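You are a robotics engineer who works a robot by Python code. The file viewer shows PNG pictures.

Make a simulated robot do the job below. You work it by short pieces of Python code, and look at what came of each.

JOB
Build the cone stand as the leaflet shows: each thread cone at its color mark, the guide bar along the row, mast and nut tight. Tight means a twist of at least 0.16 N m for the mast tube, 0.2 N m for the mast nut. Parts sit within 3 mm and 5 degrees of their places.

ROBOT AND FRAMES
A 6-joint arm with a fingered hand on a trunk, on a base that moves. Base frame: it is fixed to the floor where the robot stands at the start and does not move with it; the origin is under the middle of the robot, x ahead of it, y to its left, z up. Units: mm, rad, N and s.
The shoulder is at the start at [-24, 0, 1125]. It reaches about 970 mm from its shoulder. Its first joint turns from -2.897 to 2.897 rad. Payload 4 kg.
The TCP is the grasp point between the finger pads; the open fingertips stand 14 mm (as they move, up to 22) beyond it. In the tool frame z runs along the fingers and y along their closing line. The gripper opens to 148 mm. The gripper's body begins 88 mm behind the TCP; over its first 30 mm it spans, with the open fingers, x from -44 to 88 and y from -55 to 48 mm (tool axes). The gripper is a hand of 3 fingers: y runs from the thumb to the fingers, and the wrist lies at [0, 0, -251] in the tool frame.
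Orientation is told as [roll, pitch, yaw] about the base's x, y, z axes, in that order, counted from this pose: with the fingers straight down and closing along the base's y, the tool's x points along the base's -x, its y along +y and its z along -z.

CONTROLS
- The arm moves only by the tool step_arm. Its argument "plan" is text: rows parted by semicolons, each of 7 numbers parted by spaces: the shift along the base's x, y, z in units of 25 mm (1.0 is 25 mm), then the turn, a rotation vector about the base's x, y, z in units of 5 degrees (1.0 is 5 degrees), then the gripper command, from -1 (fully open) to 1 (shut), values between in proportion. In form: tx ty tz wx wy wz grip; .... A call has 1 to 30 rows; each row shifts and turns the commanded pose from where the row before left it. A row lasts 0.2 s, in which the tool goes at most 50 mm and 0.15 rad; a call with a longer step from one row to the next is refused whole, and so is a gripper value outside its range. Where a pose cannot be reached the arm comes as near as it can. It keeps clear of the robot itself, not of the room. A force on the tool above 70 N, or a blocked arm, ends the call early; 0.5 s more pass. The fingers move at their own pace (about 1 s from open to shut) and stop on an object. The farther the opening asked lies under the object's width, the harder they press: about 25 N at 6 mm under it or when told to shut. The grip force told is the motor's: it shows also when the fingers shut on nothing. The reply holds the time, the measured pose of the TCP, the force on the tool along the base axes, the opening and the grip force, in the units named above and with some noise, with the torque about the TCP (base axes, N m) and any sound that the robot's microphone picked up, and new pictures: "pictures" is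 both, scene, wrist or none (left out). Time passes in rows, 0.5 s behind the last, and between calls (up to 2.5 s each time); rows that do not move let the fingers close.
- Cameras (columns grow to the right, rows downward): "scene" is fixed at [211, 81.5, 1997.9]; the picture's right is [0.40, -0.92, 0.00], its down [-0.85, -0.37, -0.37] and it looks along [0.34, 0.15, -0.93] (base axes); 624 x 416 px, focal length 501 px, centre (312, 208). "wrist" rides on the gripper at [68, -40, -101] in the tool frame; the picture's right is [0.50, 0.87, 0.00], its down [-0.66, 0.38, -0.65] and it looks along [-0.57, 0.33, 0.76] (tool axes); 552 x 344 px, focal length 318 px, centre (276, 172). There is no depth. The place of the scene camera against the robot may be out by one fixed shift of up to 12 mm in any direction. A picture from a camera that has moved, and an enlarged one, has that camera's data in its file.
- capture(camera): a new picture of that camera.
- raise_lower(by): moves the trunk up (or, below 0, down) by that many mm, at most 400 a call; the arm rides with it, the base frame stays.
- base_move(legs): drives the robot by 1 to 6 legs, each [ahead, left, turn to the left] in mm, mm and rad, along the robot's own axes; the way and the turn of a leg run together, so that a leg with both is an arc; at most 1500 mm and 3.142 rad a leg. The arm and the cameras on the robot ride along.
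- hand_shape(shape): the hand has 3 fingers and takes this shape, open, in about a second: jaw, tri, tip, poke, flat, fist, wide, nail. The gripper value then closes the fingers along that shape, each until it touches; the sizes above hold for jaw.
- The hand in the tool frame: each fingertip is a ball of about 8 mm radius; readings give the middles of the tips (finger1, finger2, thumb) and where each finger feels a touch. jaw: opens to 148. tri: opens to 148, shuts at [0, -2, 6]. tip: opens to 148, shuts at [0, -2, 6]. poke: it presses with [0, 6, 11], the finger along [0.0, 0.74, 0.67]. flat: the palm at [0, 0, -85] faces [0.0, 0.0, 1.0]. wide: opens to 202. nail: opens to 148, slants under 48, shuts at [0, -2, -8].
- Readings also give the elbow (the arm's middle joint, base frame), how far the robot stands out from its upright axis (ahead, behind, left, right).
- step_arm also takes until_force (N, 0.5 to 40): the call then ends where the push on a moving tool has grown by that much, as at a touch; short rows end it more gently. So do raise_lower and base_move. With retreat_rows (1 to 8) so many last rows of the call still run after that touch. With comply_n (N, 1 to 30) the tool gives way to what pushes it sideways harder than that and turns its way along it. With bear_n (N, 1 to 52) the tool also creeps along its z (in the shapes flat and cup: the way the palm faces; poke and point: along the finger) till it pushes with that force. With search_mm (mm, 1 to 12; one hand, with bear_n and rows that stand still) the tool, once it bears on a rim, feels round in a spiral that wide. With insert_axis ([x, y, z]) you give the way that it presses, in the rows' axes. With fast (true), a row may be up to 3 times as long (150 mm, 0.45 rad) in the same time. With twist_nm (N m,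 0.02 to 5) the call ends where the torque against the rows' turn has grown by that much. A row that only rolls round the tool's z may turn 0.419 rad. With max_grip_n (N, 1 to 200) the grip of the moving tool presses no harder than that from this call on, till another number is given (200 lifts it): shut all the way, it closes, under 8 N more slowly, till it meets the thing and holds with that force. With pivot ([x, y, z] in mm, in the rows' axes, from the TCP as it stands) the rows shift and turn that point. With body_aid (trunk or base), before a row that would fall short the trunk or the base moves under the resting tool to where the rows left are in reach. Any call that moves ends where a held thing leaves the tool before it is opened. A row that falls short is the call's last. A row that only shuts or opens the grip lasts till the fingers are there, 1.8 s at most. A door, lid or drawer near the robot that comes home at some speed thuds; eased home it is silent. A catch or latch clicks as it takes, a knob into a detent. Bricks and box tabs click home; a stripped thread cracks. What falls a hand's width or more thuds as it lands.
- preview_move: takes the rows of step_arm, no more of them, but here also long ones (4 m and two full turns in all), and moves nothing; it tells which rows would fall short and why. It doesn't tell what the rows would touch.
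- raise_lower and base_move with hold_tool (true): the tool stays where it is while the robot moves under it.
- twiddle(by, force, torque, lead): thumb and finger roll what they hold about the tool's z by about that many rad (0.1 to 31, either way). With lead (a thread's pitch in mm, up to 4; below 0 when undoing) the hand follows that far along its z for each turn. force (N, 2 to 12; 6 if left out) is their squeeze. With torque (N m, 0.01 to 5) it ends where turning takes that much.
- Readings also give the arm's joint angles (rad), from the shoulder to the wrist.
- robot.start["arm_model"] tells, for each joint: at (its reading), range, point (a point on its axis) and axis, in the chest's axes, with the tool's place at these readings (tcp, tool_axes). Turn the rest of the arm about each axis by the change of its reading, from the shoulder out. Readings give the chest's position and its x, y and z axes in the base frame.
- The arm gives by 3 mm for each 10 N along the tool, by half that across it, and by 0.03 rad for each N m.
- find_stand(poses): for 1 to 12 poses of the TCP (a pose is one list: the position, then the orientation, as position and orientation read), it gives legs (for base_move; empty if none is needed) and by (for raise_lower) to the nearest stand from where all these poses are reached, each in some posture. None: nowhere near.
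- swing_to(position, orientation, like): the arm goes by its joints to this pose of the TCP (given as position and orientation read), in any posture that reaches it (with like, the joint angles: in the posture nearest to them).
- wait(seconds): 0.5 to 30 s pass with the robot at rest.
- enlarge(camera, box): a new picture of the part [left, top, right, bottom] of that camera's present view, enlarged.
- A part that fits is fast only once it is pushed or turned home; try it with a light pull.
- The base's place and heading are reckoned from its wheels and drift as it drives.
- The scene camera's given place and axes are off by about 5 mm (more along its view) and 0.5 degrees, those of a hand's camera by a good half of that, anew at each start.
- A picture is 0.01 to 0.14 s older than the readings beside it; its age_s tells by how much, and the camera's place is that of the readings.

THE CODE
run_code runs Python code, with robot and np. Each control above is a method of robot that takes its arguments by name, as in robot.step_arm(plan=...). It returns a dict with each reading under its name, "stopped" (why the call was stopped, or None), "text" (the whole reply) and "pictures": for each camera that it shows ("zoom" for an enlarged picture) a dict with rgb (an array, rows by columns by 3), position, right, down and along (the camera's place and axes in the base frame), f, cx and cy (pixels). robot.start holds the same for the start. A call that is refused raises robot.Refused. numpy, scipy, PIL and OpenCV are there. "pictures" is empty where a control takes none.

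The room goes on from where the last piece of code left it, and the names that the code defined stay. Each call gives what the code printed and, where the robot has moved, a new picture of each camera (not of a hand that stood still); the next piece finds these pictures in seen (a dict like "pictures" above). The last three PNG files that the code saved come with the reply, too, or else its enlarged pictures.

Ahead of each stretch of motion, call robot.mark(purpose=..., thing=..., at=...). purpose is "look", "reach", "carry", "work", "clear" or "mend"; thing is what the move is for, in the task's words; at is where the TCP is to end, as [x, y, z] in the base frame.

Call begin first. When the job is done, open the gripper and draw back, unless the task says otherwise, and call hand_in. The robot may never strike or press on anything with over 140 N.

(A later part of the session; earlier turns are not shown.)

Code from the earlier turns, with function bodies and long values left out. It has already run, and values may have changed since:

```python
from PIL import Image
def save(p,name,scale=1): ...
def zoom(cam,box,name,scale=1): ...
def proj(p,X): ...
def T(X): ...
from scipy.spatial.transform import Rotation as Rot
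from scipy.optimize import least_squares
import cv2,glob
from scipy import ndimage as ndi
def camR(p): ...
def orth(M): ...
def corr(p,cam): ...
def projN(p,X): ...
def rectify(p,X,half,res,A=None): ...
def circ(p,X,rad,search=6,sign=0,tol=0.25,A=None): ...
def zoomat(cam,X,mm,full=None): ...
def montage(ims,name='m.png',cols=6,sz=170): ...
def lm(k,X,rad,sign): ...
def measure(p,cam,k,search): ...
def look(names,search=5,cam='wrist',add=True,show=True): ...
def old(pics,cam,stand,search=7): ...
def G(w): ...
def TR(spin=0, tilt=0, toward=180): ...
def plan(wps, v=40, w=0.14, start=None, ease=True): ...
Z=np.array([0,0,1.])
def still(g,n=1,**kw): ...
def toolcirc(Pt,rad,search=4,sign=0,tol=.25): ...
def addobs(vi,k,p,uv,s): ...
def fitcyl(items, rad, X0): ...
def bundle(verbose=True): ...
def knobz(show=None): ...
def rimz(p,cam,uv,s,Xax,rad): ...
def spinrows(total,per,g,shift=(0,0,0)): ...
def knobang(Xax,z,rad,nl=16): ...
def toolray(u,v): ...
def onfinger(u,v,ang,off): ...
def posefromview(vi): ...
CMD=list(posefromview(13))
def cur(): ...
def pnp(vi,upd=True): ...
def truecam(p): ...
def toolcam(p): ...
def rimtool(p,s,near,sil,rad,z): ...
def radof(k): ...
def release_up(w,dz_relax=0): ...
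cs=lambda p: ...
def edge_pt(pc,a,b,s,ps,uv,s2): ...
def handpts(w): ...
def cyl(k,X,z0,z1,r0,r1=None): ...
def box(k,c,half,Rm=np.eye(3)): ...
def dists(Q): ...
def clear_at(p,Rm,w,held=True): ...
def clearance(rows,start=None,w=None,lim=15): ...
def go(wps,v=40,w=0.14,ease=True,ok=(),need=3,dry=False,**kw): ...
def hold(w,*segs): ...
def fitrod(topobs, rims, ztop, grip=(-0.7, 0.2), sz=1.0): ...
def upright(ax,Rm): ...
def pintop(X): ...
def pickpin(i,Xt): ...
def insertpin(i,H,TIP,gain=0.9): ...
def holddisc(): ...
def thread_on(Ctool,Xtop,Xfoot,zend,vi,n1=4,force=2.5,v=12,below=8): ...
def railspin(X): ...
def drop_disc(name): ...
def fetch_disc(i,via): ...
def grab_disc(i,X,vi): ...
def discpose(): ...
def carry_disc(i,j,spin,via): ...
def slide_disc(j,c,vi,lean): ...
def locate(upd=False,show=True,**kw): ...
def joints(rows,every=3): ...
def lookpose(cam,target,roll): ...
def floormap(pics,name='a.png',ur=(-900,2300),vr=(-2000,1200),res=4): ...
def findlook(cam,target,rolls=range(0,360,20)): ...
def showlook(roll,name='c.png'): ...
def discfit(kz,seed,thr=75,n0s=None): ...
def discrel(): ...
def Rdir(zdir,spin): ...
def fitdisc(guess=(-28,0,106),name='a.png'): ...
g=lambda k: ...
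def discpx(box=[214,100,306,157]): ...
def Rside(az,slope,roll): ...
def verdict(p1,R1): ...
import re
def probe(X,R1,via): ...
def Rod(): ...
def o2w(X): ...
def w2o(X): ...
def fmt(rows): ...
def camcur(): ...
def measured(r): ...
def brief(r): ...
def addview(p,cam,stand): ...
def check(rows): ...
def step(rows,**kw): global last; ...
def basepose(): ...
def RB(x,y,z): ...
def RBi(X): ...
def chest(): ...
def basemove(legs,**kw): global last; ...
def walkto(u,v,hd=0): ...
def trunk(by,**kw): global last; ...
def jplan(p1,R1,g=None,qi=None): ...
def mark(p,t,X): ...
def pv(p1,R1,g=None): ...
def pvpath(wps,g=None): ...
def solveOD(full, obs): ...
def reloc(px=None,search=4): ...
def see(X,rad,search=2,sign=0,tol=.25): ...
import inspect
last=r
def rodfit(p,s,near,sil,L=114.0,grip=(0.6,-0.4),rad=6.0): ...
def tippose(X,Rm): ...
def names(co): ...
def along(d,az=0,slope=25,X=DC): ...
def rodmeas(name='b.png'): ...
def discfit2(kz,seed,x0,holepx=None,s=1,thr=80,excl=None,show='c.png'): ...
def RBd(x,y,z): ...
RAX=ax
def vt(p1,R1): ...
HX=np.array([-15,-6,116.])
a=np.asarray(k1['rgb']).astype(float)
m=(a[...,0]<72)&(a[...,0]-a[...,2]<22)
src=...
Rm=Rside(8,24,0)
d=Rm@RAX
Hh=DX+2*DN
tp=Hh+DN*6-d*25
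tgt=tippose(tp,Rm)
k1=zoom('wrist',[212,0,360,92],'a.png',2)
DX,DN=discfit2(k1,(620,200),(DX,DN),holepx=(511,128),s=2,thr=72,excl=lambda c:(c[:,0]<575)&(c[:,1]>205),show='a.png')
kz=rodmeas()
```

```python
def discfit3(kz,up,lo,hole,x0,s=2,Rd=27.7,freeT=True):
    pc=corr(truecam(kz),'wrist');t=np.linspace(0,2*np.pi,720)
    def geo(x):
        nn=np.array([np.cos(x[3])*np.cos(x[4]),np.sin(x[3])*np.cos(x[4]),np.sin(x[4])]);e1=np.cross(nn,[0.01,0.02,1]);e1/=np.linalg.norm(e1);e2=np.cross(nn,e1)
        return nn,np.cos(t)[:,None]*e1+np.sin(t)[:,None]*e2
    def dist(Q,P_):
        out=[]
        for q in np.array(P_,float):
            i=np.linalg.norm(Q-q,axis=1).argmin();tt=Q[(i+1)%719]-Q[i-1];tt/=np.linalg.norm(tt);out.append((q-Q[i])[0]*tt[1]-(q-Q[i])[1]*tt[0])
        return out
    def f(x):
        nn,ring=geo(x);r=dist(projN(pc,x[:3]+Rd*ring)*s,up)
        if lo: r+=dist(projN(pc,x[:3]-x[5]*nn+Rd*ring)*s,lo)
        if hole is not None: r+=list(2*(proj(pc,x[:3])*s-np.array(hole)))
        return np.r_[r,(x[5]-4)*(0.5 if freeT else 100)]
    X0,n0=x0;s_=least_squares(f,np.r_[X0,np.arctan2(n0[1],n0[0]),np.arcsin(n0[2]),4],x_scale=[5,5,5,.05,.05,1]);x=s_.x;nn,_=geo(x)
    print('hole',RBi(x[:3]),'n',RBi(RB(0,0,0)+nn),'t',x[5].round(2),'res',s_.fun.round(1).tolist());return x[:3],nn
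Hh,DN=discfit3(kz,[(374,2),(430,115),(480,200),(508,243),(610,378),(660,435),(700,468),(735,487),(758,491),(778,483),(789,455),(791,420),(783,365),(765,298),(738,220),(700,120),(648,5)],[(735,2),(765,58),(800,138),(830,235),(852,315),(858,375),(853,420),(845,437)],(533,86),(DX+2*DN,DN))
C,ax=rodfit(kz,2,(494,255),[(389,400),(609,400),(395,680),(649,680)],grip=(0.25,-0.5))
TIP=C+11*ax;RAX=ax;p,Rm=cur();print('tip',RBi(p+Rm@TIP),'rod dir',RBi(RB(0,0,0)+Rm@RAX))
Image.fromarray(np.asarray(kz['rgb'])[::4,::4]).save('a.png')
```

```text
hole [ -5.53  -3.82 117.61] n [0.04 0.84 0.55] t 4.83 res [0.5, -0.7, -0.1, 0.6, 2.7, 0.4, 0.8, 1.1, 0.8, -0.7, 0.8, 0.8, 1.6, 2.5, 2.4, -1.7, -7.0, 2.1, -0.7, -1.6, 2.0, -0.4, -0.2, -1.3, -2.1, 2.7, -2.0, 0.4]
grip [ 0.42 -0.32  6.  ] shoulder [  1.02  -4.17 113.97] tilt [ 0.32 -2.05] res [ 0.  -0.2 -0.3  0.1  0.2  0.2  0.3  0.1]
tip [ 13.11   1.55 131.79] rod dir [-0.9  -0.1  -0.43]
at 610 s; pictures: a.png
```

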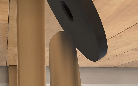

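```python
p,Rm=cur();d=Rm@RAX;e=d-(d@DN)*DN;e/=np.linalg.norm(e)
t1=tippose(Hh+2.0*e+5.5*DN,Rm);t2=tippose(Hh+2.0*e+0.0*DN,Rm)
print(RBi(t1),RBi(t2),pvpath([(t1,Rm),(t2,Rm)]))
mark('mend','fallen grey disc (hook it with the rod)',t2)
r=go([(t1,Rm,1,4),(t2,Rm,1,1.5)],until_force=3)
kz=robot.enlarge(camera='wrist',box=[224,0,344,75])['pictures']['zoom'];save(kz,'a.png',2)
```

```text
[105.06  13.51 173.87] [104.82   8.91 170.87] every row is in reach
11 rows; near: {}
t 613.0 uvz [291.3   17.25 170.87] ori [ 47.9  -52.54 162.42] F [ 0.1  -0.35  0.1 ] M [-0.023, 0.019, -0.03] w 7.7 ff 21.4 j7 2.103  
   > touch: [[5.6, 1.5, 6.1], [-4.1, 3.2, 4.8], [-0.1, -7.6, 4.9]]
   > joints allow a turn about the tool's z of: [0.175, -0.175]
   cmd [289.94  18.11 170.87]
at 613 s; pictures: scene, wrist, a.png
```

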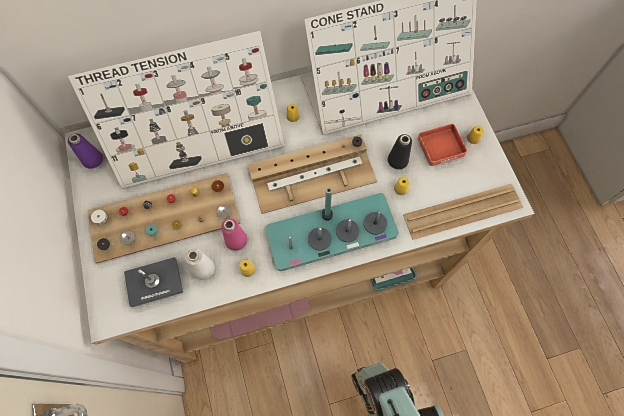

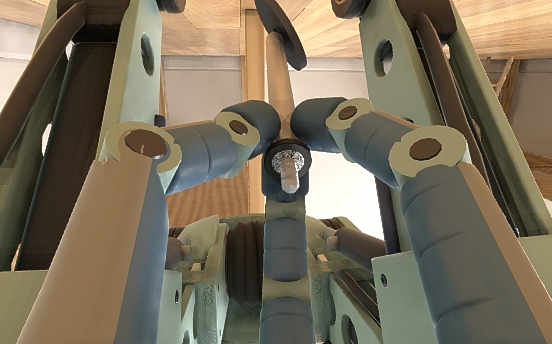

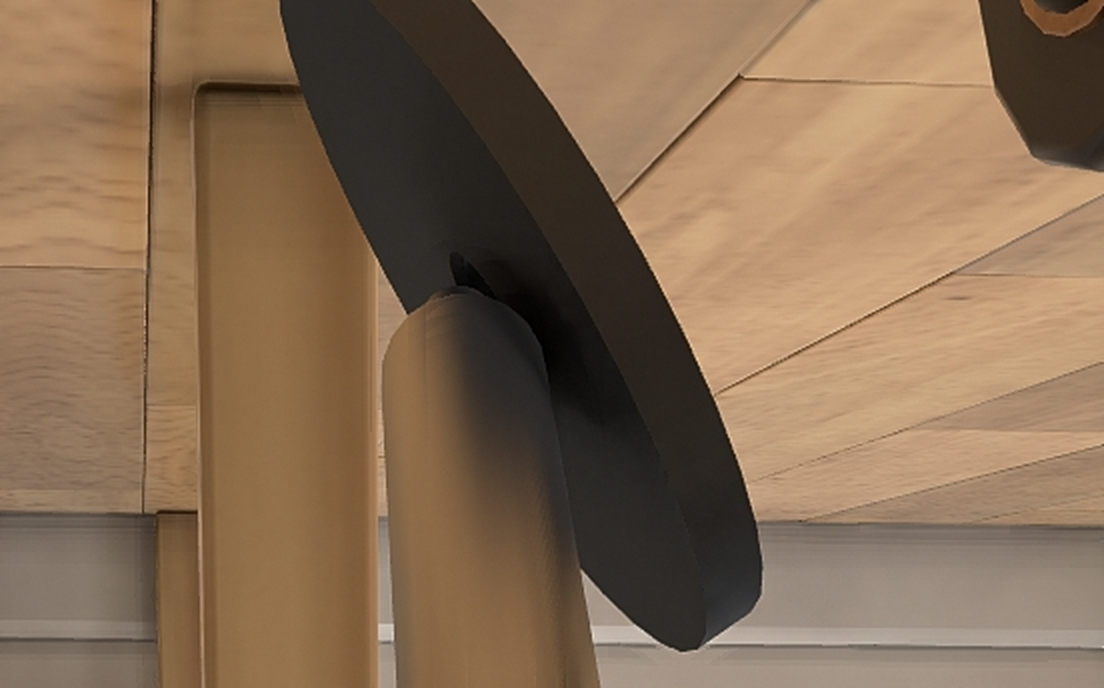

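```python
Hh,DN=discfit3(kz,[(281,2),(288,45),(305,103),(340,190),(375,258),(408,312),(582,568),(620,610),(650,637),(682,651),(700,648),(706,625),(703,580),(690,515),(660,425),(610,315)],[(472,2),(520,62),(570,135),(620,215),(670,305),(715,395),(745,480),(762,560),(760,600)],None,(Hh,DN))
C1,ax1=rodfit(kz,2,(465,293),[(384,400),(551,400),(396,680),(600,680)],grip=(0.25,-0.5))
p,Rm=cur();tp=p+Rm@(C1+11*ax1);d=Rm@ax1;e=d-(d@DN)*DN;e/=np.linalg.norm(e);w_=np.cross(DN,e);w_*=-np.sign(w_[2])
print('tip rel hole: rear',(tp-Hh)@e,'down',(tp-Hh)@w_,'height',(tp-Hh)@DN,'alpha',np.degrees(np.arcsin(-d@DN)),'deflection',C1+11*ax1-TIP)
im=cv2.resize(np.clip(np.asarray(kz['rgb']).astype(float)*2.2,0,255).astype(np.uint8),None,fx=2,fy=2);pc=corr(truecam(kz),'wrist');t=np.linspace(0,2*np.pi,50)
for rr in(27.7,5.5):
    for q in projN(pc,Hh+rr*(np.cos(t)[:,None]*e+np.sin(t)[:,None]*w_))*2: cv2.circle(im,(int(q[0]),int(q[1])),1,(0,255,0),-1)
Image.fromarray(im).save('a.png')
```

```text
hole [ -4.9   -3.84 117.42] n [0.04 0.83 0.55] t 4.3 res [-0.1, -0.5, -1.2, -1.6, 0.3, 3.8, 2.1, 0.2, -1.9, -0.9, -0.5, 5.2, 5.9, 1.7, -3.1, -6.6, 0.7, 1.2, 2.3, 1.8, 0.7, -2.5, -1.6, -1.7, -2.8, 0.2]
grip [ 0.39 -0.41  6.  ] shoulder [ -0.19  -5.58 114.13] tilt [-0.31 -2.74] res [ 0.2 -1.1 -1.3  0.1  0.3  0.2  0.1  0.4]
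tip rel hole: rear 3.431668757551087 down 0.21011390914333108 height 1.8591618969723056 alpha 19.832083440340828 deflection [-1.34 -1.54  0.15]
at 613 s; pictures: a.png
```

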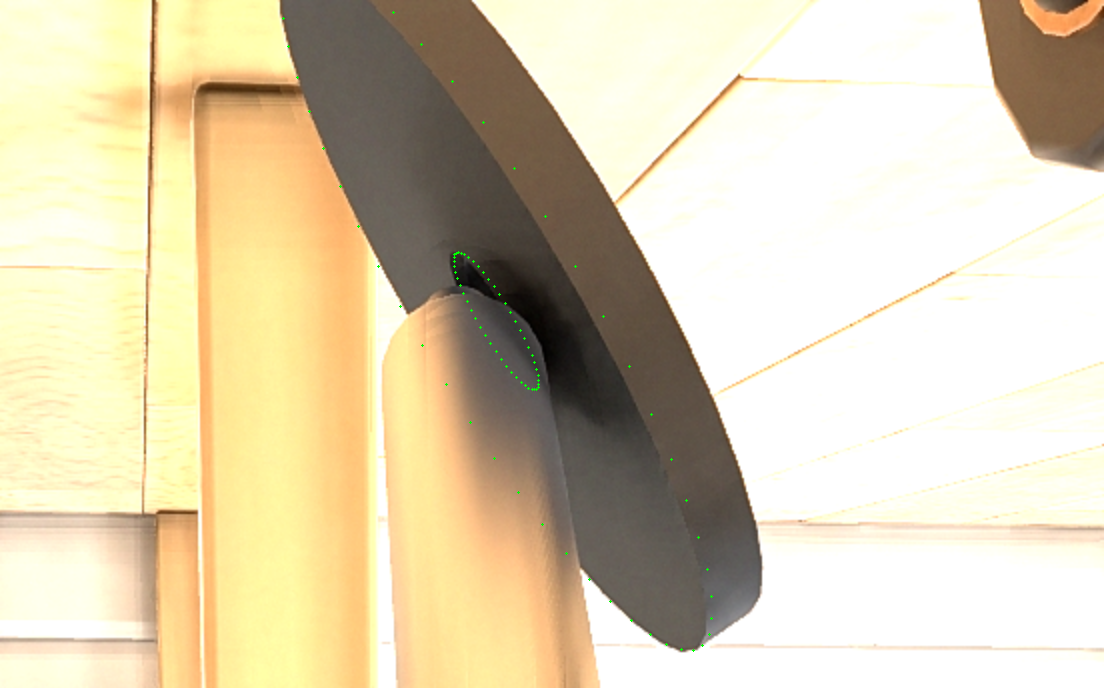

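```python
p,Rm=cur();fw=RBd(1,0,0);t1=p-DN*3+fw*1.5;t2=t1+fw*10-DN*1.5
print(pvpath([(t1,Rm),(t2,Rm)]))
mark('mend','fallen grey disc (draw it forward with the rod)',t2)
r=go([(t1,Rm,1,1.2),(t2,Rm,1,1.5)],until_force=4)
kz=robot.enlarge(camera='wrist',box=[224,0,344,75])['pictures']['zoom']
def bright(kz,name='a.png',g=1.8): Image.fromarray(cv2.resize((255*(np.asarray(kz['rgb'])/255.)**(1/g)).astype(np.uint8),None,fx=2,fy=2,interpolation=cv2.INTER_CUBIC)).save(name)
bright(kz)
```

```text
every row is in reach
11 rows; near: {}
t 615.7 uvz [295.07  28.44 167.88] ori [ 47.9  -52.54 162.42] F [-1.14  0.82 -0.4 ] M [0.006, 0.008, -0.02] w 8.1 ff 22.3 j7 2.098  
   > touch: [[6.5, 1.9, 5.6], [-3.7, 3.5, 5.4], [-0.2, -7.3, 5.5]]
   > joints allow a turn about the tool's z of: [0.349, -0.524]
   cmd [293.76  29.4  168.39]
at 616 s; pictures: scene, wrist, a.png
```

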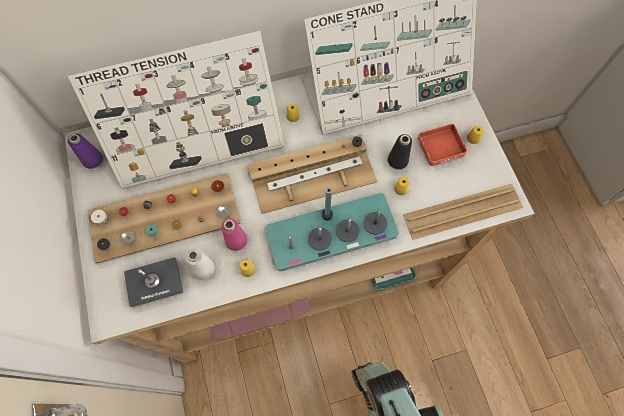

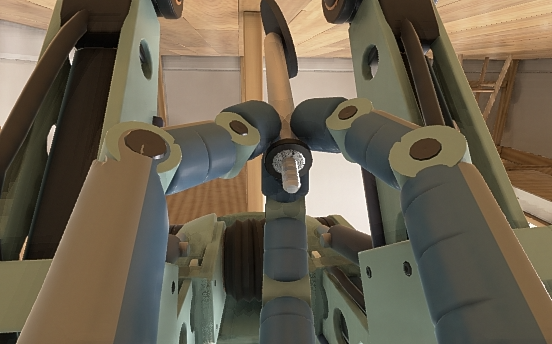

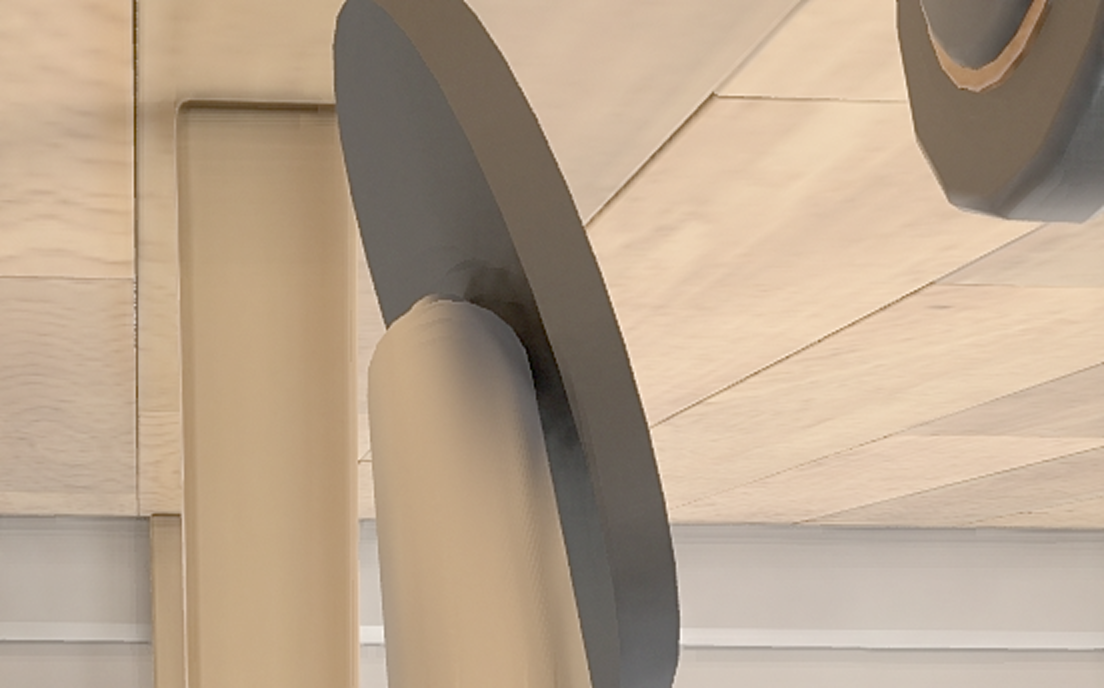

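```python
kz2=robot.enlarge(camera='wrist',box=[208,0,352,90])['pictures']['zoom'];bright(kz2,'a.png')
Hh,DN=discfit3(kz,[(345,2),(335,35),(336,95),(348,175),(366,260),(386,330),(375,2),(410,40),(455,110),(495,200),(530,295),(565,390),(592,490),(610,590),(619,670)],[(465,2),(500,50),(540,130),(582,225),(618,320),(650,425),(672,530),(681,620),(677,675)],None,(Hh,DN))
C1,ax1=rodfit(kz,2,(450,301),[(369,400),(537,400),(386,680),(590,680)],grip=(0.25,-0.5))
def rel(C1,ax1):
    p,Rm=cur();tp=p+Rm@(C1+11*ax1);d=Rm@ax1;e=d-(d@DN)*DN;e/=np.linalg.norm(e);w_=np.cross(DN,e);w_*=-np.sign(w_[2])
    print('tip',RBi(tp),'rel hole: rear %.1f down %.1f height %.1f alpha %.1f'%((tp-Hh)@e,(tp-Hh)@w_,(tp-Hh)@DN,np.degrees(np.arcsin(-d@DN))),'deflection',C1+11*ax1-TIP);return tp,d,e,w_
tp,d,e,w_=rel(C1,ax1)
```

```text
hole [ -2.71  -7.17 118.33] n [0.05 0.93 0.36] t 5.0 res [-0.3, 0.2, 0.5, 0.7, -0.7, -0.4, -0.5, -0.2, -2.5, -0.2, 2.2, -0.8, -0.2, 2.1, 0.4, 0.9, 0.1, 2.5, 1.3, -0.7, -2.2, -1.7, -0.6, 0.3, 0.5]
grip [ 0.41 -0.45  6.  ] shoulder [ -1.11  -6.23 113.95] tilt [-0.8  -3.06] res [ 0.1 -0.6 -0.7  0.3  0.4  0.2  0.1  0.2]
tip [  3.12  -4.11 115.5 ] rel hole: rear -3.9 down 5.6 height 2.1 alpha 15.1 deflection [-2.35 -2.25 -0.04]
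at 616 s; pictures: a.png
```

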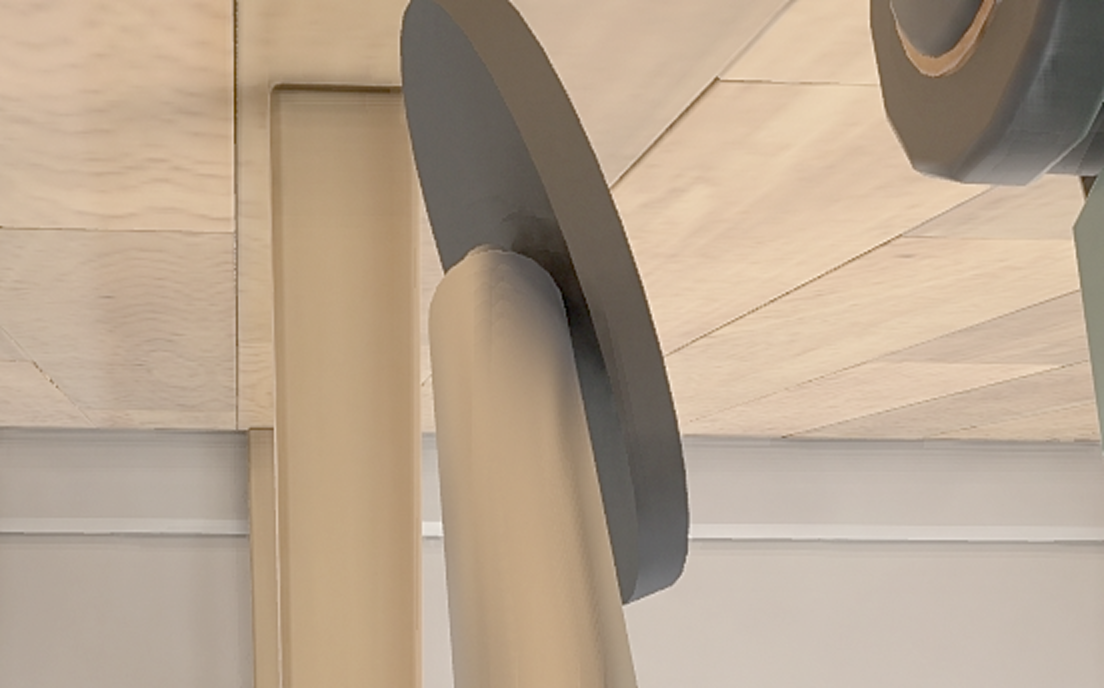

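```python
p,Rm=cur();t1=p+RBd(3,9,4);t2=p+RBd(22,12,10)
print(pvpath([(t1,Rm),(t2,Rm)]))
mark('mend','fallen grey disc (draw it forward with the rod)',t2)
r=go([(t1,Rm,1,1.8),(t2,Rm,1,5)],until_force=4)
kz=robot.enlarge(camera='wrist',box=[224,0,344,75])['pictures']['zoom'];bright(kz)
```

```text
every row is in reach
11 rows; near: {}
t 618.4 uvz [283.04  51.59 177.53] ori [ 47.9  -52.54 162.54] F [-0.1  -0.44 -0.2 ] M [0.028, 0.003, 0.0] w 7.9 ff 22.0 j7 2.101  
   > touch: [[6.1, 2.2, 6.1], [-4.2, 3.3, 5.1], [-0.2, -7.5, 4.8]]
   > joints allow a turn about the tool's z of: [0.349, -0.698]
   cmd [281.91  51.47 178.39]
at 618 s; pictures: scene, wrist, a.png
```

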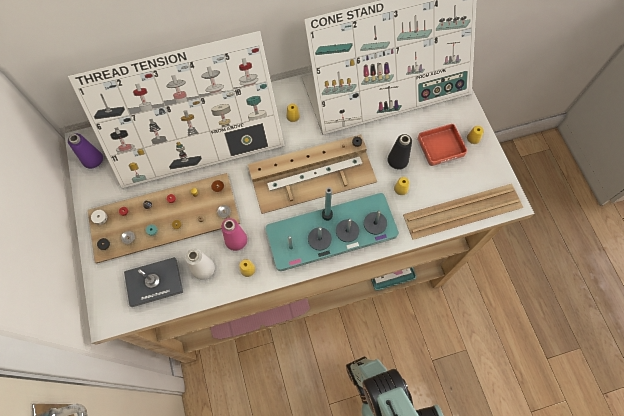

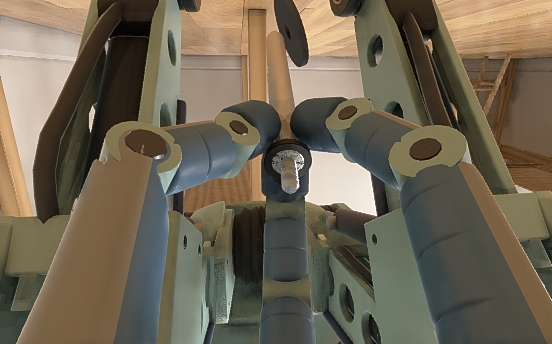

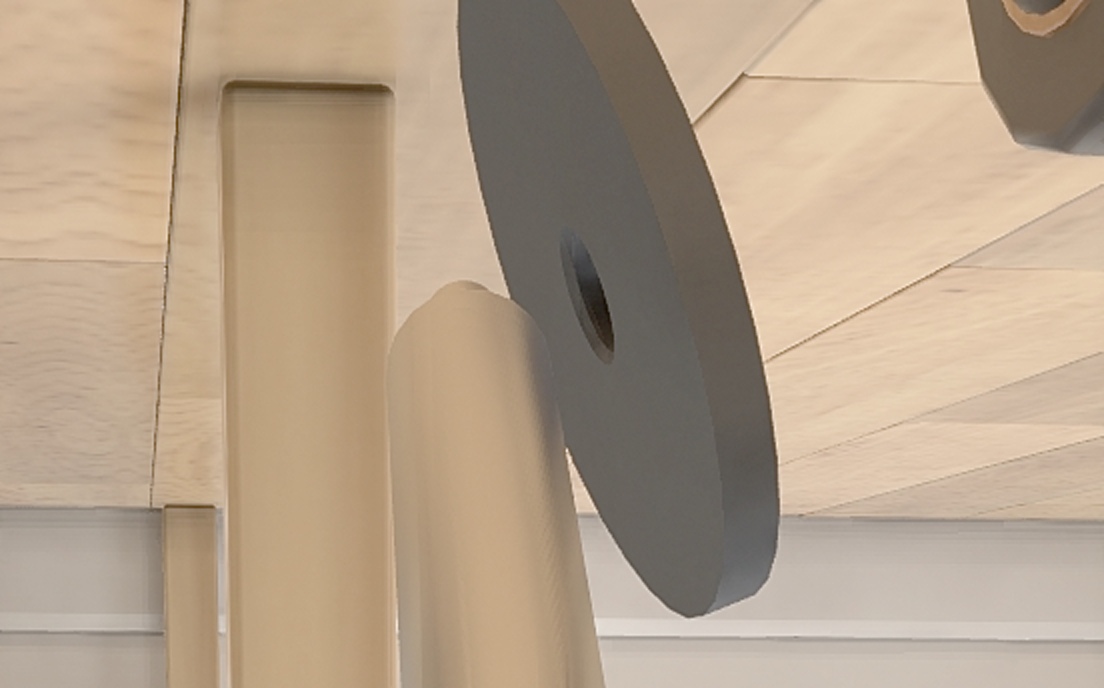

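```python
Hh,DN=discfit3(kz,[(459,2),(460,60),(470,140),(487,220),(509,298),(567,450),(605,530),(640,585),(670,610),(692,617),(712,605),(722,570),(721,495),(712,400),(690,295),(655,180),(610,80),(560,2)],[(631,2),(660,55),(693,130),(728,230),(756,330),(775,440),(779,520),(770,580)],(587,296),(Hh,DN))
C,ax=rodfit(kz,2,(468,289),[(387,400),(557,400),(400,680),(604,680)],grip=(0.25,-0.5))
TIP=C+11*ax;RAX=ax;tp,d,e,w_=rel(C,ax)
up=Z-DN[2]*DN;up/=np.linalg.norm(up);print('top upper',RBi(Hh+27.7*up),'top lower',RBi(Hh+27.7*up-5*DN),'bottom',RBi(Hh-27.7*up-5*DN))
for az in [4,8,12]:
  for sl in [14,16,18,20]:
    print(az,sl,[(z,''.join(vt(*along(0,az,sl,np.array([x_,-15,z])))[0] for x_ in [0,-5,-10,-15,-20,-25,-30])) for z in (150,145,140)])
Image.fromarray(np.asarray(kz['rgb'])[::4,::4]).save('a.png')
```

```text
hole [ -4.81  -8.28 119.07] n [0.06 0.93 0.36] t 4.6 res [-0.1, 0.6, 0.5, 0.6, 0.9, 2.2, -0.2, -2.3, 0.4, 1.4, 0.7, 1.8, 4.0, -0.1, -2.8, -5.1, -2.5, 2.9, 1.1, 1.1, 1.2, 1.3, -0.1, -0.5, -1.5, -4.7, 2.8, 0.0, 0.3]
grip [ 0.44 -0.28  6.  ] shoulder [  0.26  -5.5  113.96] tilt [-0.09 -2.77] res [ 0.1 -0.4 -0.5  0.   0.2  0.3  0.3  0.1]
tip [ 25.68   6.53 124.65] rel hole: rear -27.2 down 11.4 height 17.5 alpha 16.3 deflection [0. 0. 0.]
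top upper [ -5.41 -18.11 144.96] top lower [ -5.7  -22.78 143.18] bottom [-4.5  -3.12 91.4 ]
4 14 [(150, 'YYY....'), (145, '..YY...'), (140, '.......')]
4 16 [(150, 'YYY....'), (145, 'YYY....'), (140, 'YYYY...')]
4 18 [(150, 'YY.....'), (145, 'YY.....'), (140, 'YYY....')]
4 20 [(150, 'Y......'), (145, 'Y......'), (140, 'YY.....')]
8 14 [(150, 'YYYYYY.'), (145, '.YYYYY.'), (140, '.....YY')]
8 16 [(150, 'YYYYY..'), (145, 'YYYYY..'), (140, 'YYYYYY.')]
8 18 [(150, 'YYYY...'), (145, 'YYYYY..'), (140, 'YYYYY..')]
8 20 [(150, 'YYY....'), (145, 'YYYY...'), (140, 'YYYY...')]
12 14 [(150, 'YYYYY..'), (145, 'YYYYYY.'), (140, '.....Y.')]
12 16 [(150, 'YYYY...'), (145, 'YYYYY..'), (140, 'YYYYY..')]
12 18 [(150, 'YYY....'), (145, 'YYYY...'), (140, 'YYYY...')]
12 20 [(150, 'YY.....'), (145, 'YYY....'), (140, 'YYYY...')]
at 618 s; pictures: scene, wrist, a.png
```

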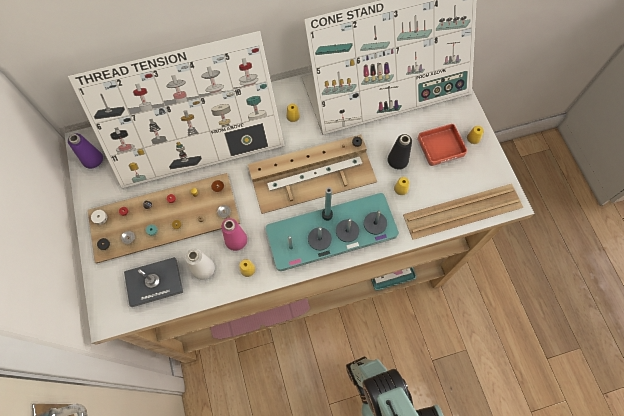

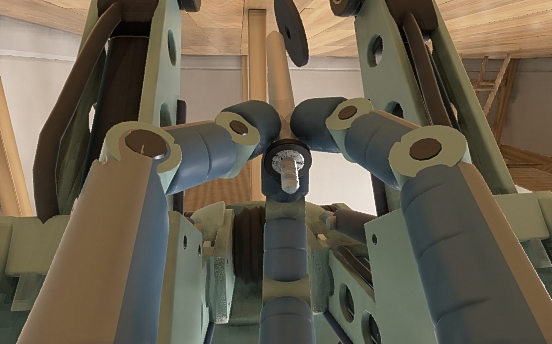

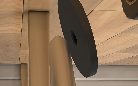

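```python
Rm=Rside(8,14.5,0)
W=[np.array(a,float) for a in [(28,2,148),(5,-11,158),(-24,-16.5,151.5),(-25,-17,144.3),(-13,-17,144.0)]]
P_=[tippose(RB(*a),Rm) for a in W];print([RBi(a) for a in P_]);print(pvpath([(a,Rm) for a in P_]))
rows=plan([(P_[0],Rm,1,7),(P_[1],None,1,5),(P_[2],None,1,4),(P_[3],None,1,1.8)],w=0.04);print(check(rows[:30]),len(rows))
```

```text
[array([147.71,  13.65, 182.38]), array([124.71,   0.65, 192.38]), array([ 95.71,  -4.85, 185.88]), array([ 94.71,  -5.35, 178.68]), array([106.71,  -5.35, 178.38])]
would fall short: row 3, 4 (row 3: the arm would meet the robot's body; short by 6.0 mm and 0.0 rad; another posture of the arm reaches the last pose; with body_aid the robot looks for a place from which the rows are in reach)
would fall short: row 17 (row 17: the arm would meet the robot's body; short by 4.0 mm and 0.0 rad; no clear posture reaches the last pose from here; with body_aid the robot looks for a place from which the rows are in reach) 23
at 618 s; pictures: scene, wrist
```

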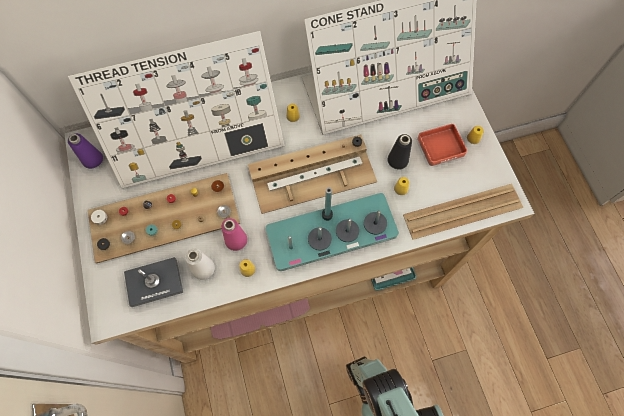

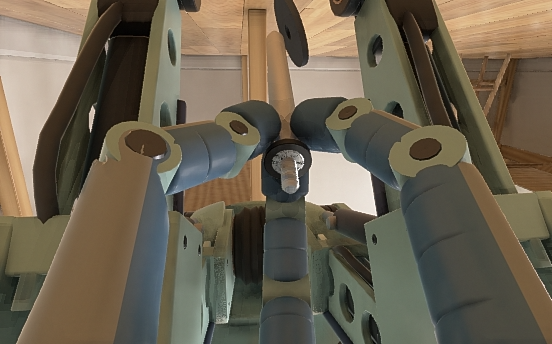

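```python
for az in [9,10,11,12]:
  for sl in [13,14,15,16]:
    Rm=Rside(az,sl,0)
    print(az,sl,[(z,''.join(vt(tippose(RB(x_,-17,z),Rm),Rm)[0] for x_ in [-18,-21,-24,-27,-30])) for z in (151,147,143.5)])
Image.fromarray(np.asarray(kz['rgb'])[::4,::4]).save('a.png')
```

```text
9 13 [(151, 'YYYY.'), (147, '..YYY'), (143.5, '.....')]
9 14 [(151, 'YYY..'), (147, 'YYYY.'), (143.5, 'YYYYY')]
9 15 [(151, 'YY...'), (147, 'YYY..'), (143.5, 'YYYY.')]
9 16 [(151, 'YY...'), (147, 'YY...'), (143.5, 'YYYY.')]
10 13 [(151, 'YYYYY'), (147, '..YYY'), (143.5, '.....')]
10 14 [(151, 'YYYY.'), (147, 'YYYYY'), (143.5, 'YYYYY')]
10 15 [(151, 'YYYY.'), (147, 'YYYYY'), (143.5, 'YYYYY')]
10 16 [(151, 'YYY..'), (147, 'YYYY.'), (143.5, 'YYYYY')]
11 13 [(151, 'YYYY.'), (147, '..YYY'), (143.5, '.....')]
11 14 [(151, 'YYY..'), (147, 'YYYY.'), (143.5, 'YYYYY')]
11 15 [(151, 'YY...'), (147, 'YYY..'), (143.5, 'YYYY.')]
11 16 [(151, 'YY...'), (147, 'YYY..'), (143.5, 'YYY..')]
12 13 [(151, 'YYY..'), (147, '..YY.'), (143.5, '.....')]
12 14 [(151, 'YY...'), (147, 'YYY..'), (143.5, 'YYY..')]
12 15 [(151, 'Y....'), (147, 'YY...'), (143.5, 'YYY..')]
12 16 [(151, 'Y....'), (147, 'YY...'), (143.5, 'YY...')]
at 618 s; pictures: scene, wrist, a.png
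```

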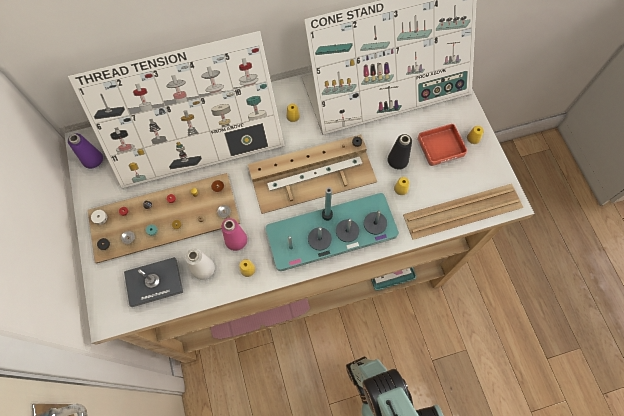

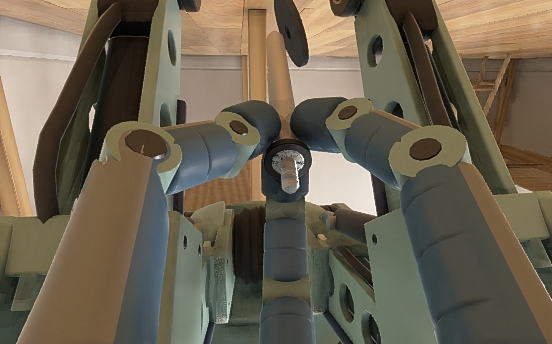

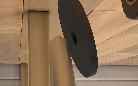

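```python
Rm=Rside(10,15,0)
W=[np.array(a,float) for a in [(26,2,148),(5,-9,159),(-25,-16.8,151.0),(-29,-17.6,146.5),(-28,-17.6,143.5)]]
P_=[tippose(RB(*a),Rm) for a in W]
mark('mend','fallen grey disc (roll it forward with the rod)',P_[-1])
r=go([(P_[0],Rm,1,6),(P_[1],None,1,5),(P_[2],None,1,4),(P_[3],None,1,2),(P_[4],None,1,1.5)],w=0.04,until_force=4)
kz=robot.enlarge(camera='wrist',box=[224,0,344,75])['pictures']['zoom'];bright(kz)
```

```text
24 rows; near: {}
t 623.8 uvz [300.43   7.83 181.63] ori [ 58.79 -56.55 155.55] F [ 0.78 -0.   -0.5 ] M [0.051, -0.017, -0.03] w 7.7 ff 24.0 j7 2.096  
   > touch: [[4.9, 1.3, 6.1], [-3.4, 3.0, 4.8], [-0.4, -6.7, 4.9]]
   > joints allow a turn about the tool's z of: [0.0, 0.0]
   cmd [300.59   4.15 178.92]
at 624 s; pictures: scene, wrist, a.png
```

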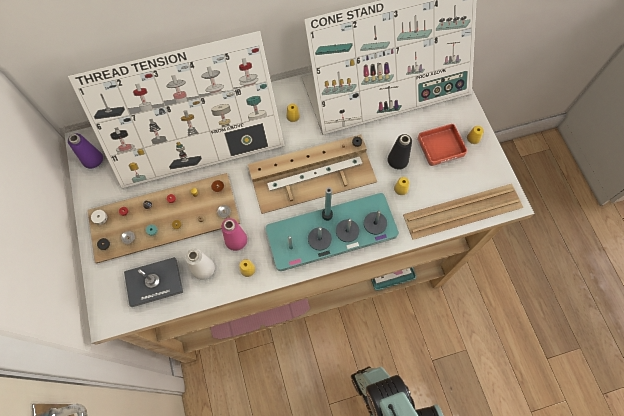

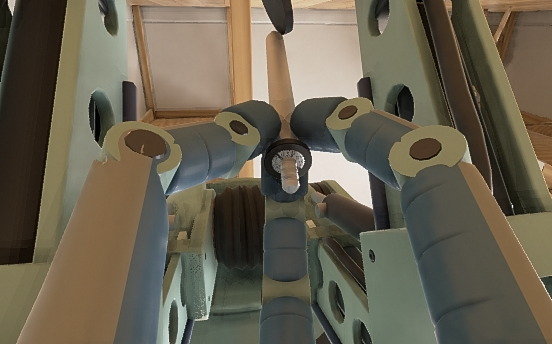

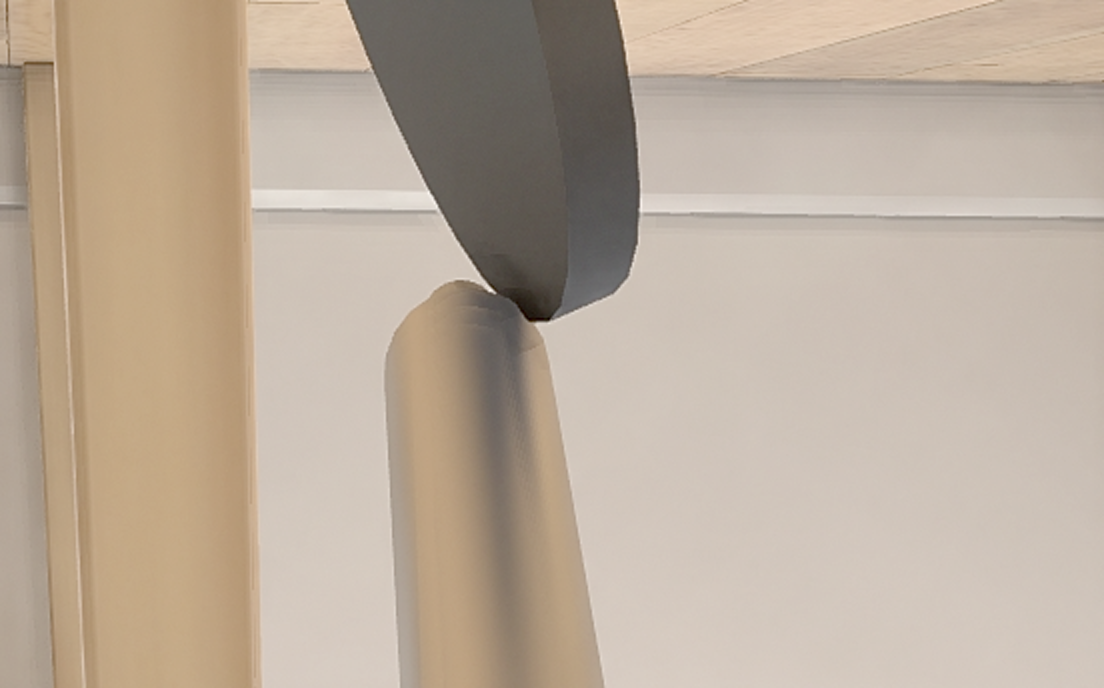

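```python
print(last['text'])
rr=[robot.capture(camera='wrist')['pictures']['wrist'] for i in range(12)]
pcm=np.mean([q['position'] for q in rr],0);print('cam measured-cmd',RBi(RB(0,0,0)+pcm-truecam(kz)['position']),np.std([q['position'] for q in rr],0),[q['position'] for q in rr[:2]],truecam(kz)['position'])
H2,N2=discfit3(kz,[(346,2),(375,75),(410,150),(450,228),(492,287),(548,320),(563,298),(568,250),(566,170),(553,85),(533,2)],[(616,2),(630,85),(639,170),(638,235),(630,275),(615,293)],None,(Hh,DN))
C1,ax1=rodfit(kz,2,(466,289),[(385,400),(555,400),(399,680),(603,680)],grip=(0.25,-0.5))
print(RBi(measured(last)[0]),RBi(cur()[0]),np.degrees(Rot.from_matrix(measured(last)[1]@cur()[1].T).as_rotvec()))
Image.fromarray(np.asarray(kz['rgb'])[::4,::4]).save('a.png')
```

```text
clock: 623.8
position: [199.3, -226.0, 180.7]
orientation: [1.026, -0.987, 2.888]
force: [0.5, -0.6, -0.5]
wrist_torque: [0.02, -0.05, -0.03]
grip_width: 7.7
finger_force: 24.0
shape: jaw
fingertips: [[9.7, 4.7, 5.7], [-8.1, 4.9, 5.1], [-0.4, -10.1, 4.9]]
touch: [[4.9, 1.3, 6.1], [-3.4, 3.0, 4.8], [-0.4, -6.7, 4.9]]
joint angles: [-0.073, 1.972, 0.0, 0.834, -0.098, 1.372, 2.096]
elbow: [311.7, -94.7, 596.5]
joints allow a turn about the tool's z of: [0.0, 0.0]
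trunk travel left (down, up): [0.0, 317.0]
robot x, y, heading: [123.7, -283.6, 0.682]
stands out: [386.0, 307.0, 345.0, 260.0]
chest position: [91.1, -308.1, 858.2]
chest axes: [[0.7527, 0.6122, -0.2421], [-0.631, 0.7758, 0.0], [0.1878, 0.1527, 0.9703]]
cam measured-cmd [ 5.14 -0.3   6.53] [0. 0. 0.] [array([ 276.4, -134.7,  135.3]), array([ 276.4, -134.7,  135.3])] [ 272.25 -137.74  128.77]
hole [ -7.58  -9.45 116.73] n [0.05 0.93 0.35] t 4.8 res [-0.1, -0.5, 0.5, -0.7, 1.0, 1.0, 0.6, 1.8, -1.1, -1.5, 0.6, 0.3, 0.7, 0.2, -0.1, -1.6, -0.9, 0.4]
grip [ 0.46 -0.24  6.  ] shoulder [  0.19  -5.63 113.96] tilt [-0.15 -2.86] res [ 0.1 -0.4 -0.5 -0.   0.2  0.3  0.4  0.1]
[ 94.62  -1.65 181.63] [ 90.93  -1.84 178.92] [ 1.38 -0.98 -0.43]
at 624 s; pictures: a.png
```

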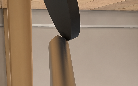

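```python
def tipgo(L,until=4,w=0.04,dry=False):
    wps=[]
    for (X,az,sl,v) in L:
        Rm=Rside(az,sl,0);wps.append((tippose(RB(*X),Rm),Rm,1,v))
    if dry: rows=plan(wps,w=w);print(len(rows),check(rows[:30]));return
    r=go(wps,w=w,until_force=until)
    pm,Rm_=measured(r);print('tip measured',RBi(pm+Rm_@TIP),'cmd',RBi(cur()[0]+cur()[1]@TIP),'dR',np.degrees(Rot.from_matrix(Rm_@cur()[1].T).magnitude()).round(2));return r
def look(box=[224,0,344,75],name='a.png'):
    global kz
    kz=robot.enlarge(camera='wrist',box=box)['pictures']['zoom'];bright(kz,name);return kz
mark('mend','fallen grey disc (roll it forward with the rod)',tippose(RB(-9,-19.5,142.5),Rside(10,18.5,0)))
r=tipgo([((-22,-18.5,143.5),10,17,1.5),((-9,-19.5,142.5),10,18.5,1.5)])
look()
```

```text
14 rows; near: {}
t 627.1 uvz [302.14  24.86 188.31] ori [ 53.17 -54.89 160.07] F [ 0.15  0.65 -0.6 ] M [0.01, 0.044, 0.03] w 7.7 ff 23.2 j7 2.093  
   > touch: [[6.0, 3.3, 6.7], [-4.2, 2.5, 5.4], [0.3, -7.5, 4.5]]
   > joints allow a turn about the tool's z of: [0.175, -0.175]
   cmd [303.02  20.78 185.18]
tip measured [ -3.77 -17.24 142.17] cmd [ -9.  -19.5 142.5] dR 1.79
at 627 s; pictures: scene, wrist, a.png
```

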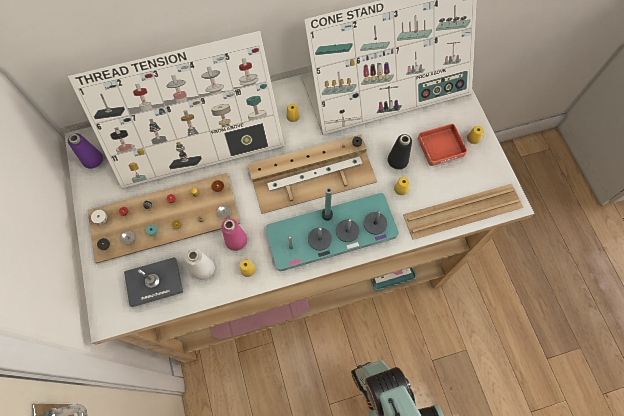

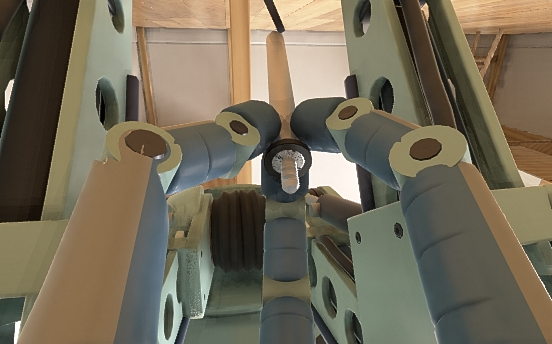

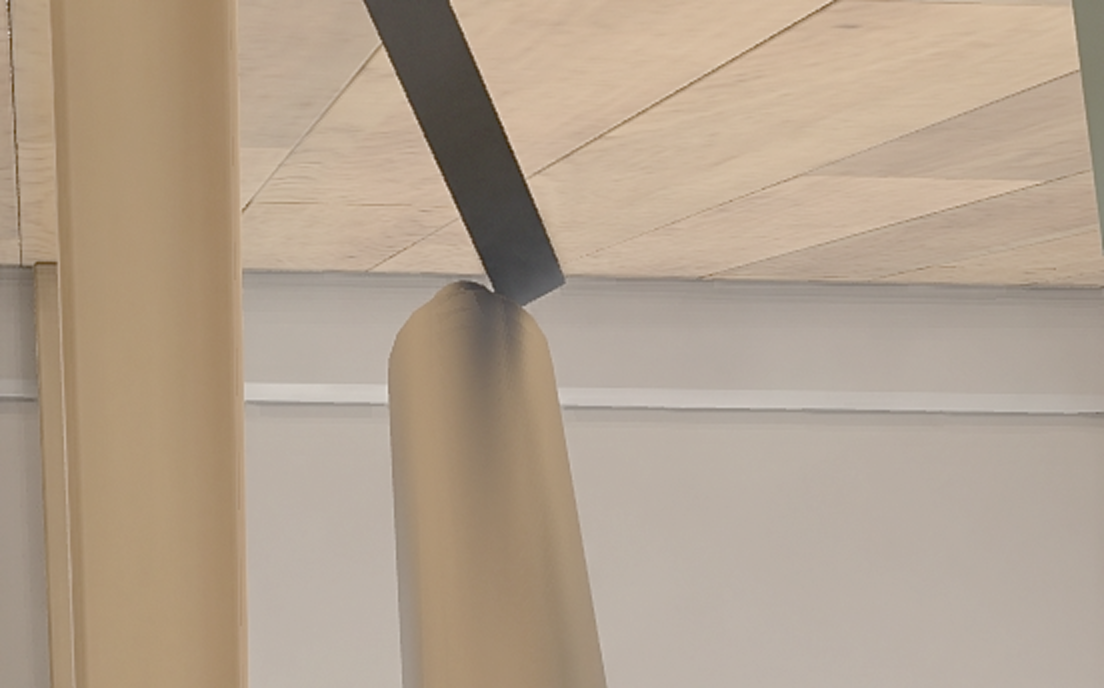

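```python
print(np.degrees(Rot.from_matrix(measured(last)[1]@cur()[1].T).as_rotvec()))
CMD[:]=measured(last)
def discfit4(kz,sil,x0,s=2,hole=None,zlow=91.4,wz=2.0,up=(),show='a.png'):
    pc=corr(truecam(kz),'wrist');t=np.linspace(0,2*np.pi,200);ang=np.linspace(0,2*np.pi,720,endpoint=False);D=np.c_[np.cos(ang),np.sin(ang)];sil=np.array(sil,float)
    def geo(x):
        nn=np.array([np.cos(x[3])*np.cos(x[4]),np.sin(x[3])*np.cos(x[4]),np.sin(x[4])]);e1=np.cross(nn,[0.01,0.02,1]);e1/=np.linalg.norm(e1);e2=np.cross(nn,e1)
        return nn,np.cos(t)[:,None]*e1+np.sin(t)[:,None]*e2
    def f(x):
        nn,ring=geo(x);Pp=x[:3]+27.7*ring;Q=projN(pc,np.vstack([Pp,Pp-5*nn]))*s;r=list((sil@D.T-(Q@D.T).max(0)).max(1))
        if len(up): r+=list((np.array(up,float)@D.T-(Q[:200]@D.T).max(0)).max(1))
        if hole is not None: r+=list(2*(proj(pc,x[:3])*s-np.array(hole)))
        return np.r_[r,wz*(x[2]-5*nn[2]-27.7*np.sqrt(1-nn[2]**2)-zlow)]
    X0,n0=x0;s_=least_squares(f,np.r_[X0,np.arctan2(n0[1],n0[0]),np.arcsin(n0[2])],x_scale=[5,5,5,.05,.05],diff_step=1e-4);x=s_.x;nn,ring=geo(x)
    upv=Z-nn[2]*nn;upv/=np.linalg.norm(upv)
    print('hole',RBi(x[:3]),'n',RBi(RB(0,0,0)+nn),'top',RBi(x[:3]+27.7*upv),'bottom',RBi(x[:3]-27.7*upv-5*nn),'res',s_.fun.round(1).tolist())
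    if show:
        im=cv2.resize((255*(np.asarray(kz['rgb'])/255.)**(1/1.8)).astype(np.uint8),None,fx=2,fy=2)
        for off,col in((0,(0,255,0)),(-5,(255,0,0))):
            for rr in(27.7,5):
                for q in projN(pc,x[:3]+rr*ring[::4]+off*nn)*2: cv2.circle(im,(int(q[0]),int(q[1])),1,col,-1)
        Image.fromarray(im).save(show)
    return x[:3],nn
m=np.asarray(kz['rgb'])[...,0].astype(float)
def edges(kz,rows,c0,c1,thr=None):
    a=np.asarray(kz['rgb'])[...,0].astype(float);out=[]
    for y in rows:
        s_=a[y,c0:c1];th_=thr or (np.percentile(s_,10)+np.percentile(s_,80))/2;lab,n=ndi.label(s_<th_);i=np.argmax([(lab==j).sum() for j in range(1,n+1)])+1;xs=np.where(lab==i)[0];l,r=xs[0],xs[-1]
        out+=[(2*(c0+l+0.5-(th_-s_[l])/(s_[l-1]-s_[l])),2*y+1),(2*(c0+r+0.5+(th_-s_[r])/(s_[r+1]-s_[r])),2*y+1)]
    return out
sil=edges(kz,[1,20,45,70,100,125],170,300)+[(565,283),(540,296)];print(np.round(sil,1).tolist())
H2,N2=discfit4(kz,sil,(RB(8,-9,119),RBd(-.15,.92,.36)))
C1,ax1=rodfit(kz,2,(471,289),[(388,400),(559,400),(401,680),(605,680)],grip=(0.25,-0.5));TIP=C1+11*ax1;RAX=ax1
p,Rm=cur();print('tip',RBi(p+Rm@TIP),'shoulder',RBi(p+Rm@C1),RBi(RB(0,0,0)+Rm@ax1))
```

```text
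[ 1.42 -0.97 -0.49]
[[364.0, 3.0], [450.1, 3.0], [381.8, 41.0], [466.5, 41.0], [403.9, 91.0], [487.8, 91.0], [426.3, 141.0], [508.3, 141.0], [453.9, 201.0], [534.1, 201.0], [476.0, 251.0], [554.5, 251.0], [565.0, 283.0], [540.0, 296.0]]
hole [ -7.95  -8.52 116.85] n [-0.17  0.88  0.45] top [ -5.51 -20.77 141.57] bottom [-9.52 -0.64 89.87] res [-0.3, 0.4, -0.8, 0.3, -0.1, -0.0, 0.2, -0.7, -0.0, -0.2, 0.6, -0.0, 0.1, -0.5, -3.1]
grip [ 0.45 -0.28  6.  ] shoulder [  0.34  -5.43 113.88] tilt [-0.05 -2.73] res [ 0.  -0.  -0.1  0.   0.2  0.3  0.3  0. ]
tip [ -3.67 -17.34 142.16] shoulder [  6.49 -16.12 146.19] [-0.92 -0.11 -0.37]
at 627 s; pictures: a.png
```

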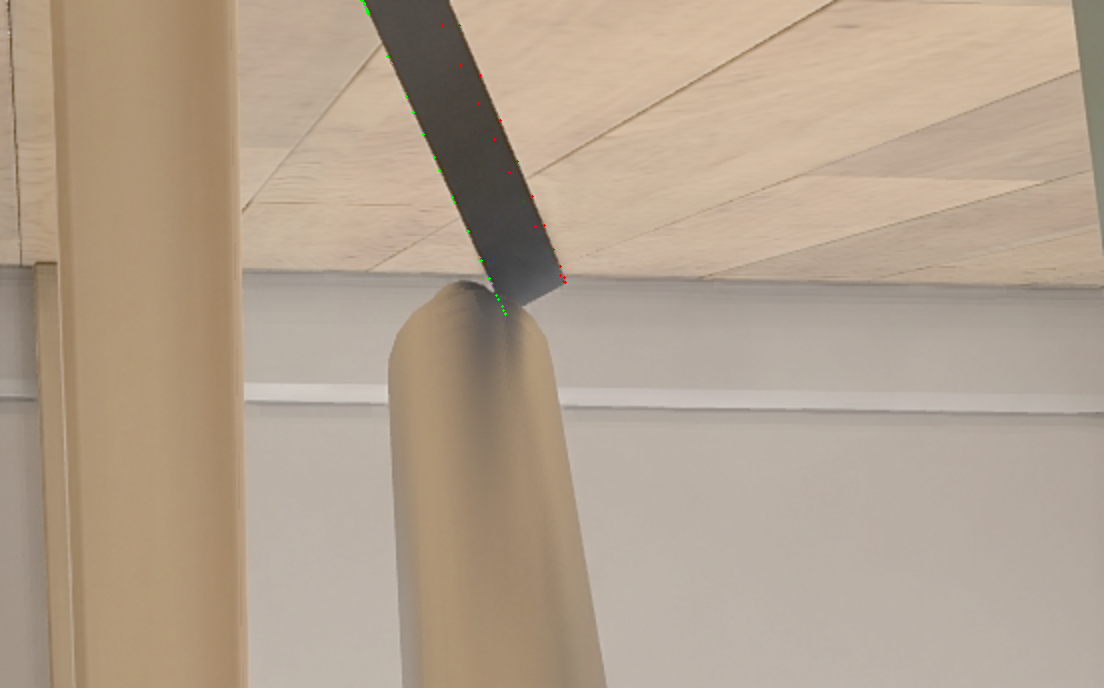

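```python
L=[((10,-5,151),8,20,5),((18,9,127),6,22,5),((-7,8.5,102.5),6,24,5),((-6,2,102),6,24,2),((2,-6.5,103),6,24,1.8)]
tipgo(L,dry=True)
mark('mend','fallen grey disc (stand it upright with the rod)',tippose(RB(*L[-1][0]),Rside(6,24,0)))
r=tipgo(L)
look([216,0,360,90])
```

```text
27 every row is in reach
27 rows; near: {}
t 633.3 uvz [299.32  27.41 157.85] ori [ 48.47 -52.77 160.7 ] F [-0.72  0.08 -0.6 ] M [0.015, -0.013, -0.02] w 7.7 ff 23.5 j7 2.093  
   > touch: [[5.9, 3.5, 6.6], [-3.8, 3.0, 4.9], [-0.2, -7.2, 4.4]]
   > joints allow a turn about the tool's z of: [0.873, -0.873]
   cmd [298.61  27.89 156.74]
tip measured [  1.29  -7.88 104.69] cmd [  2.   -6.5 103. ] dR 0.45
at 633 s; pictures: scene, wrist, a.png
```

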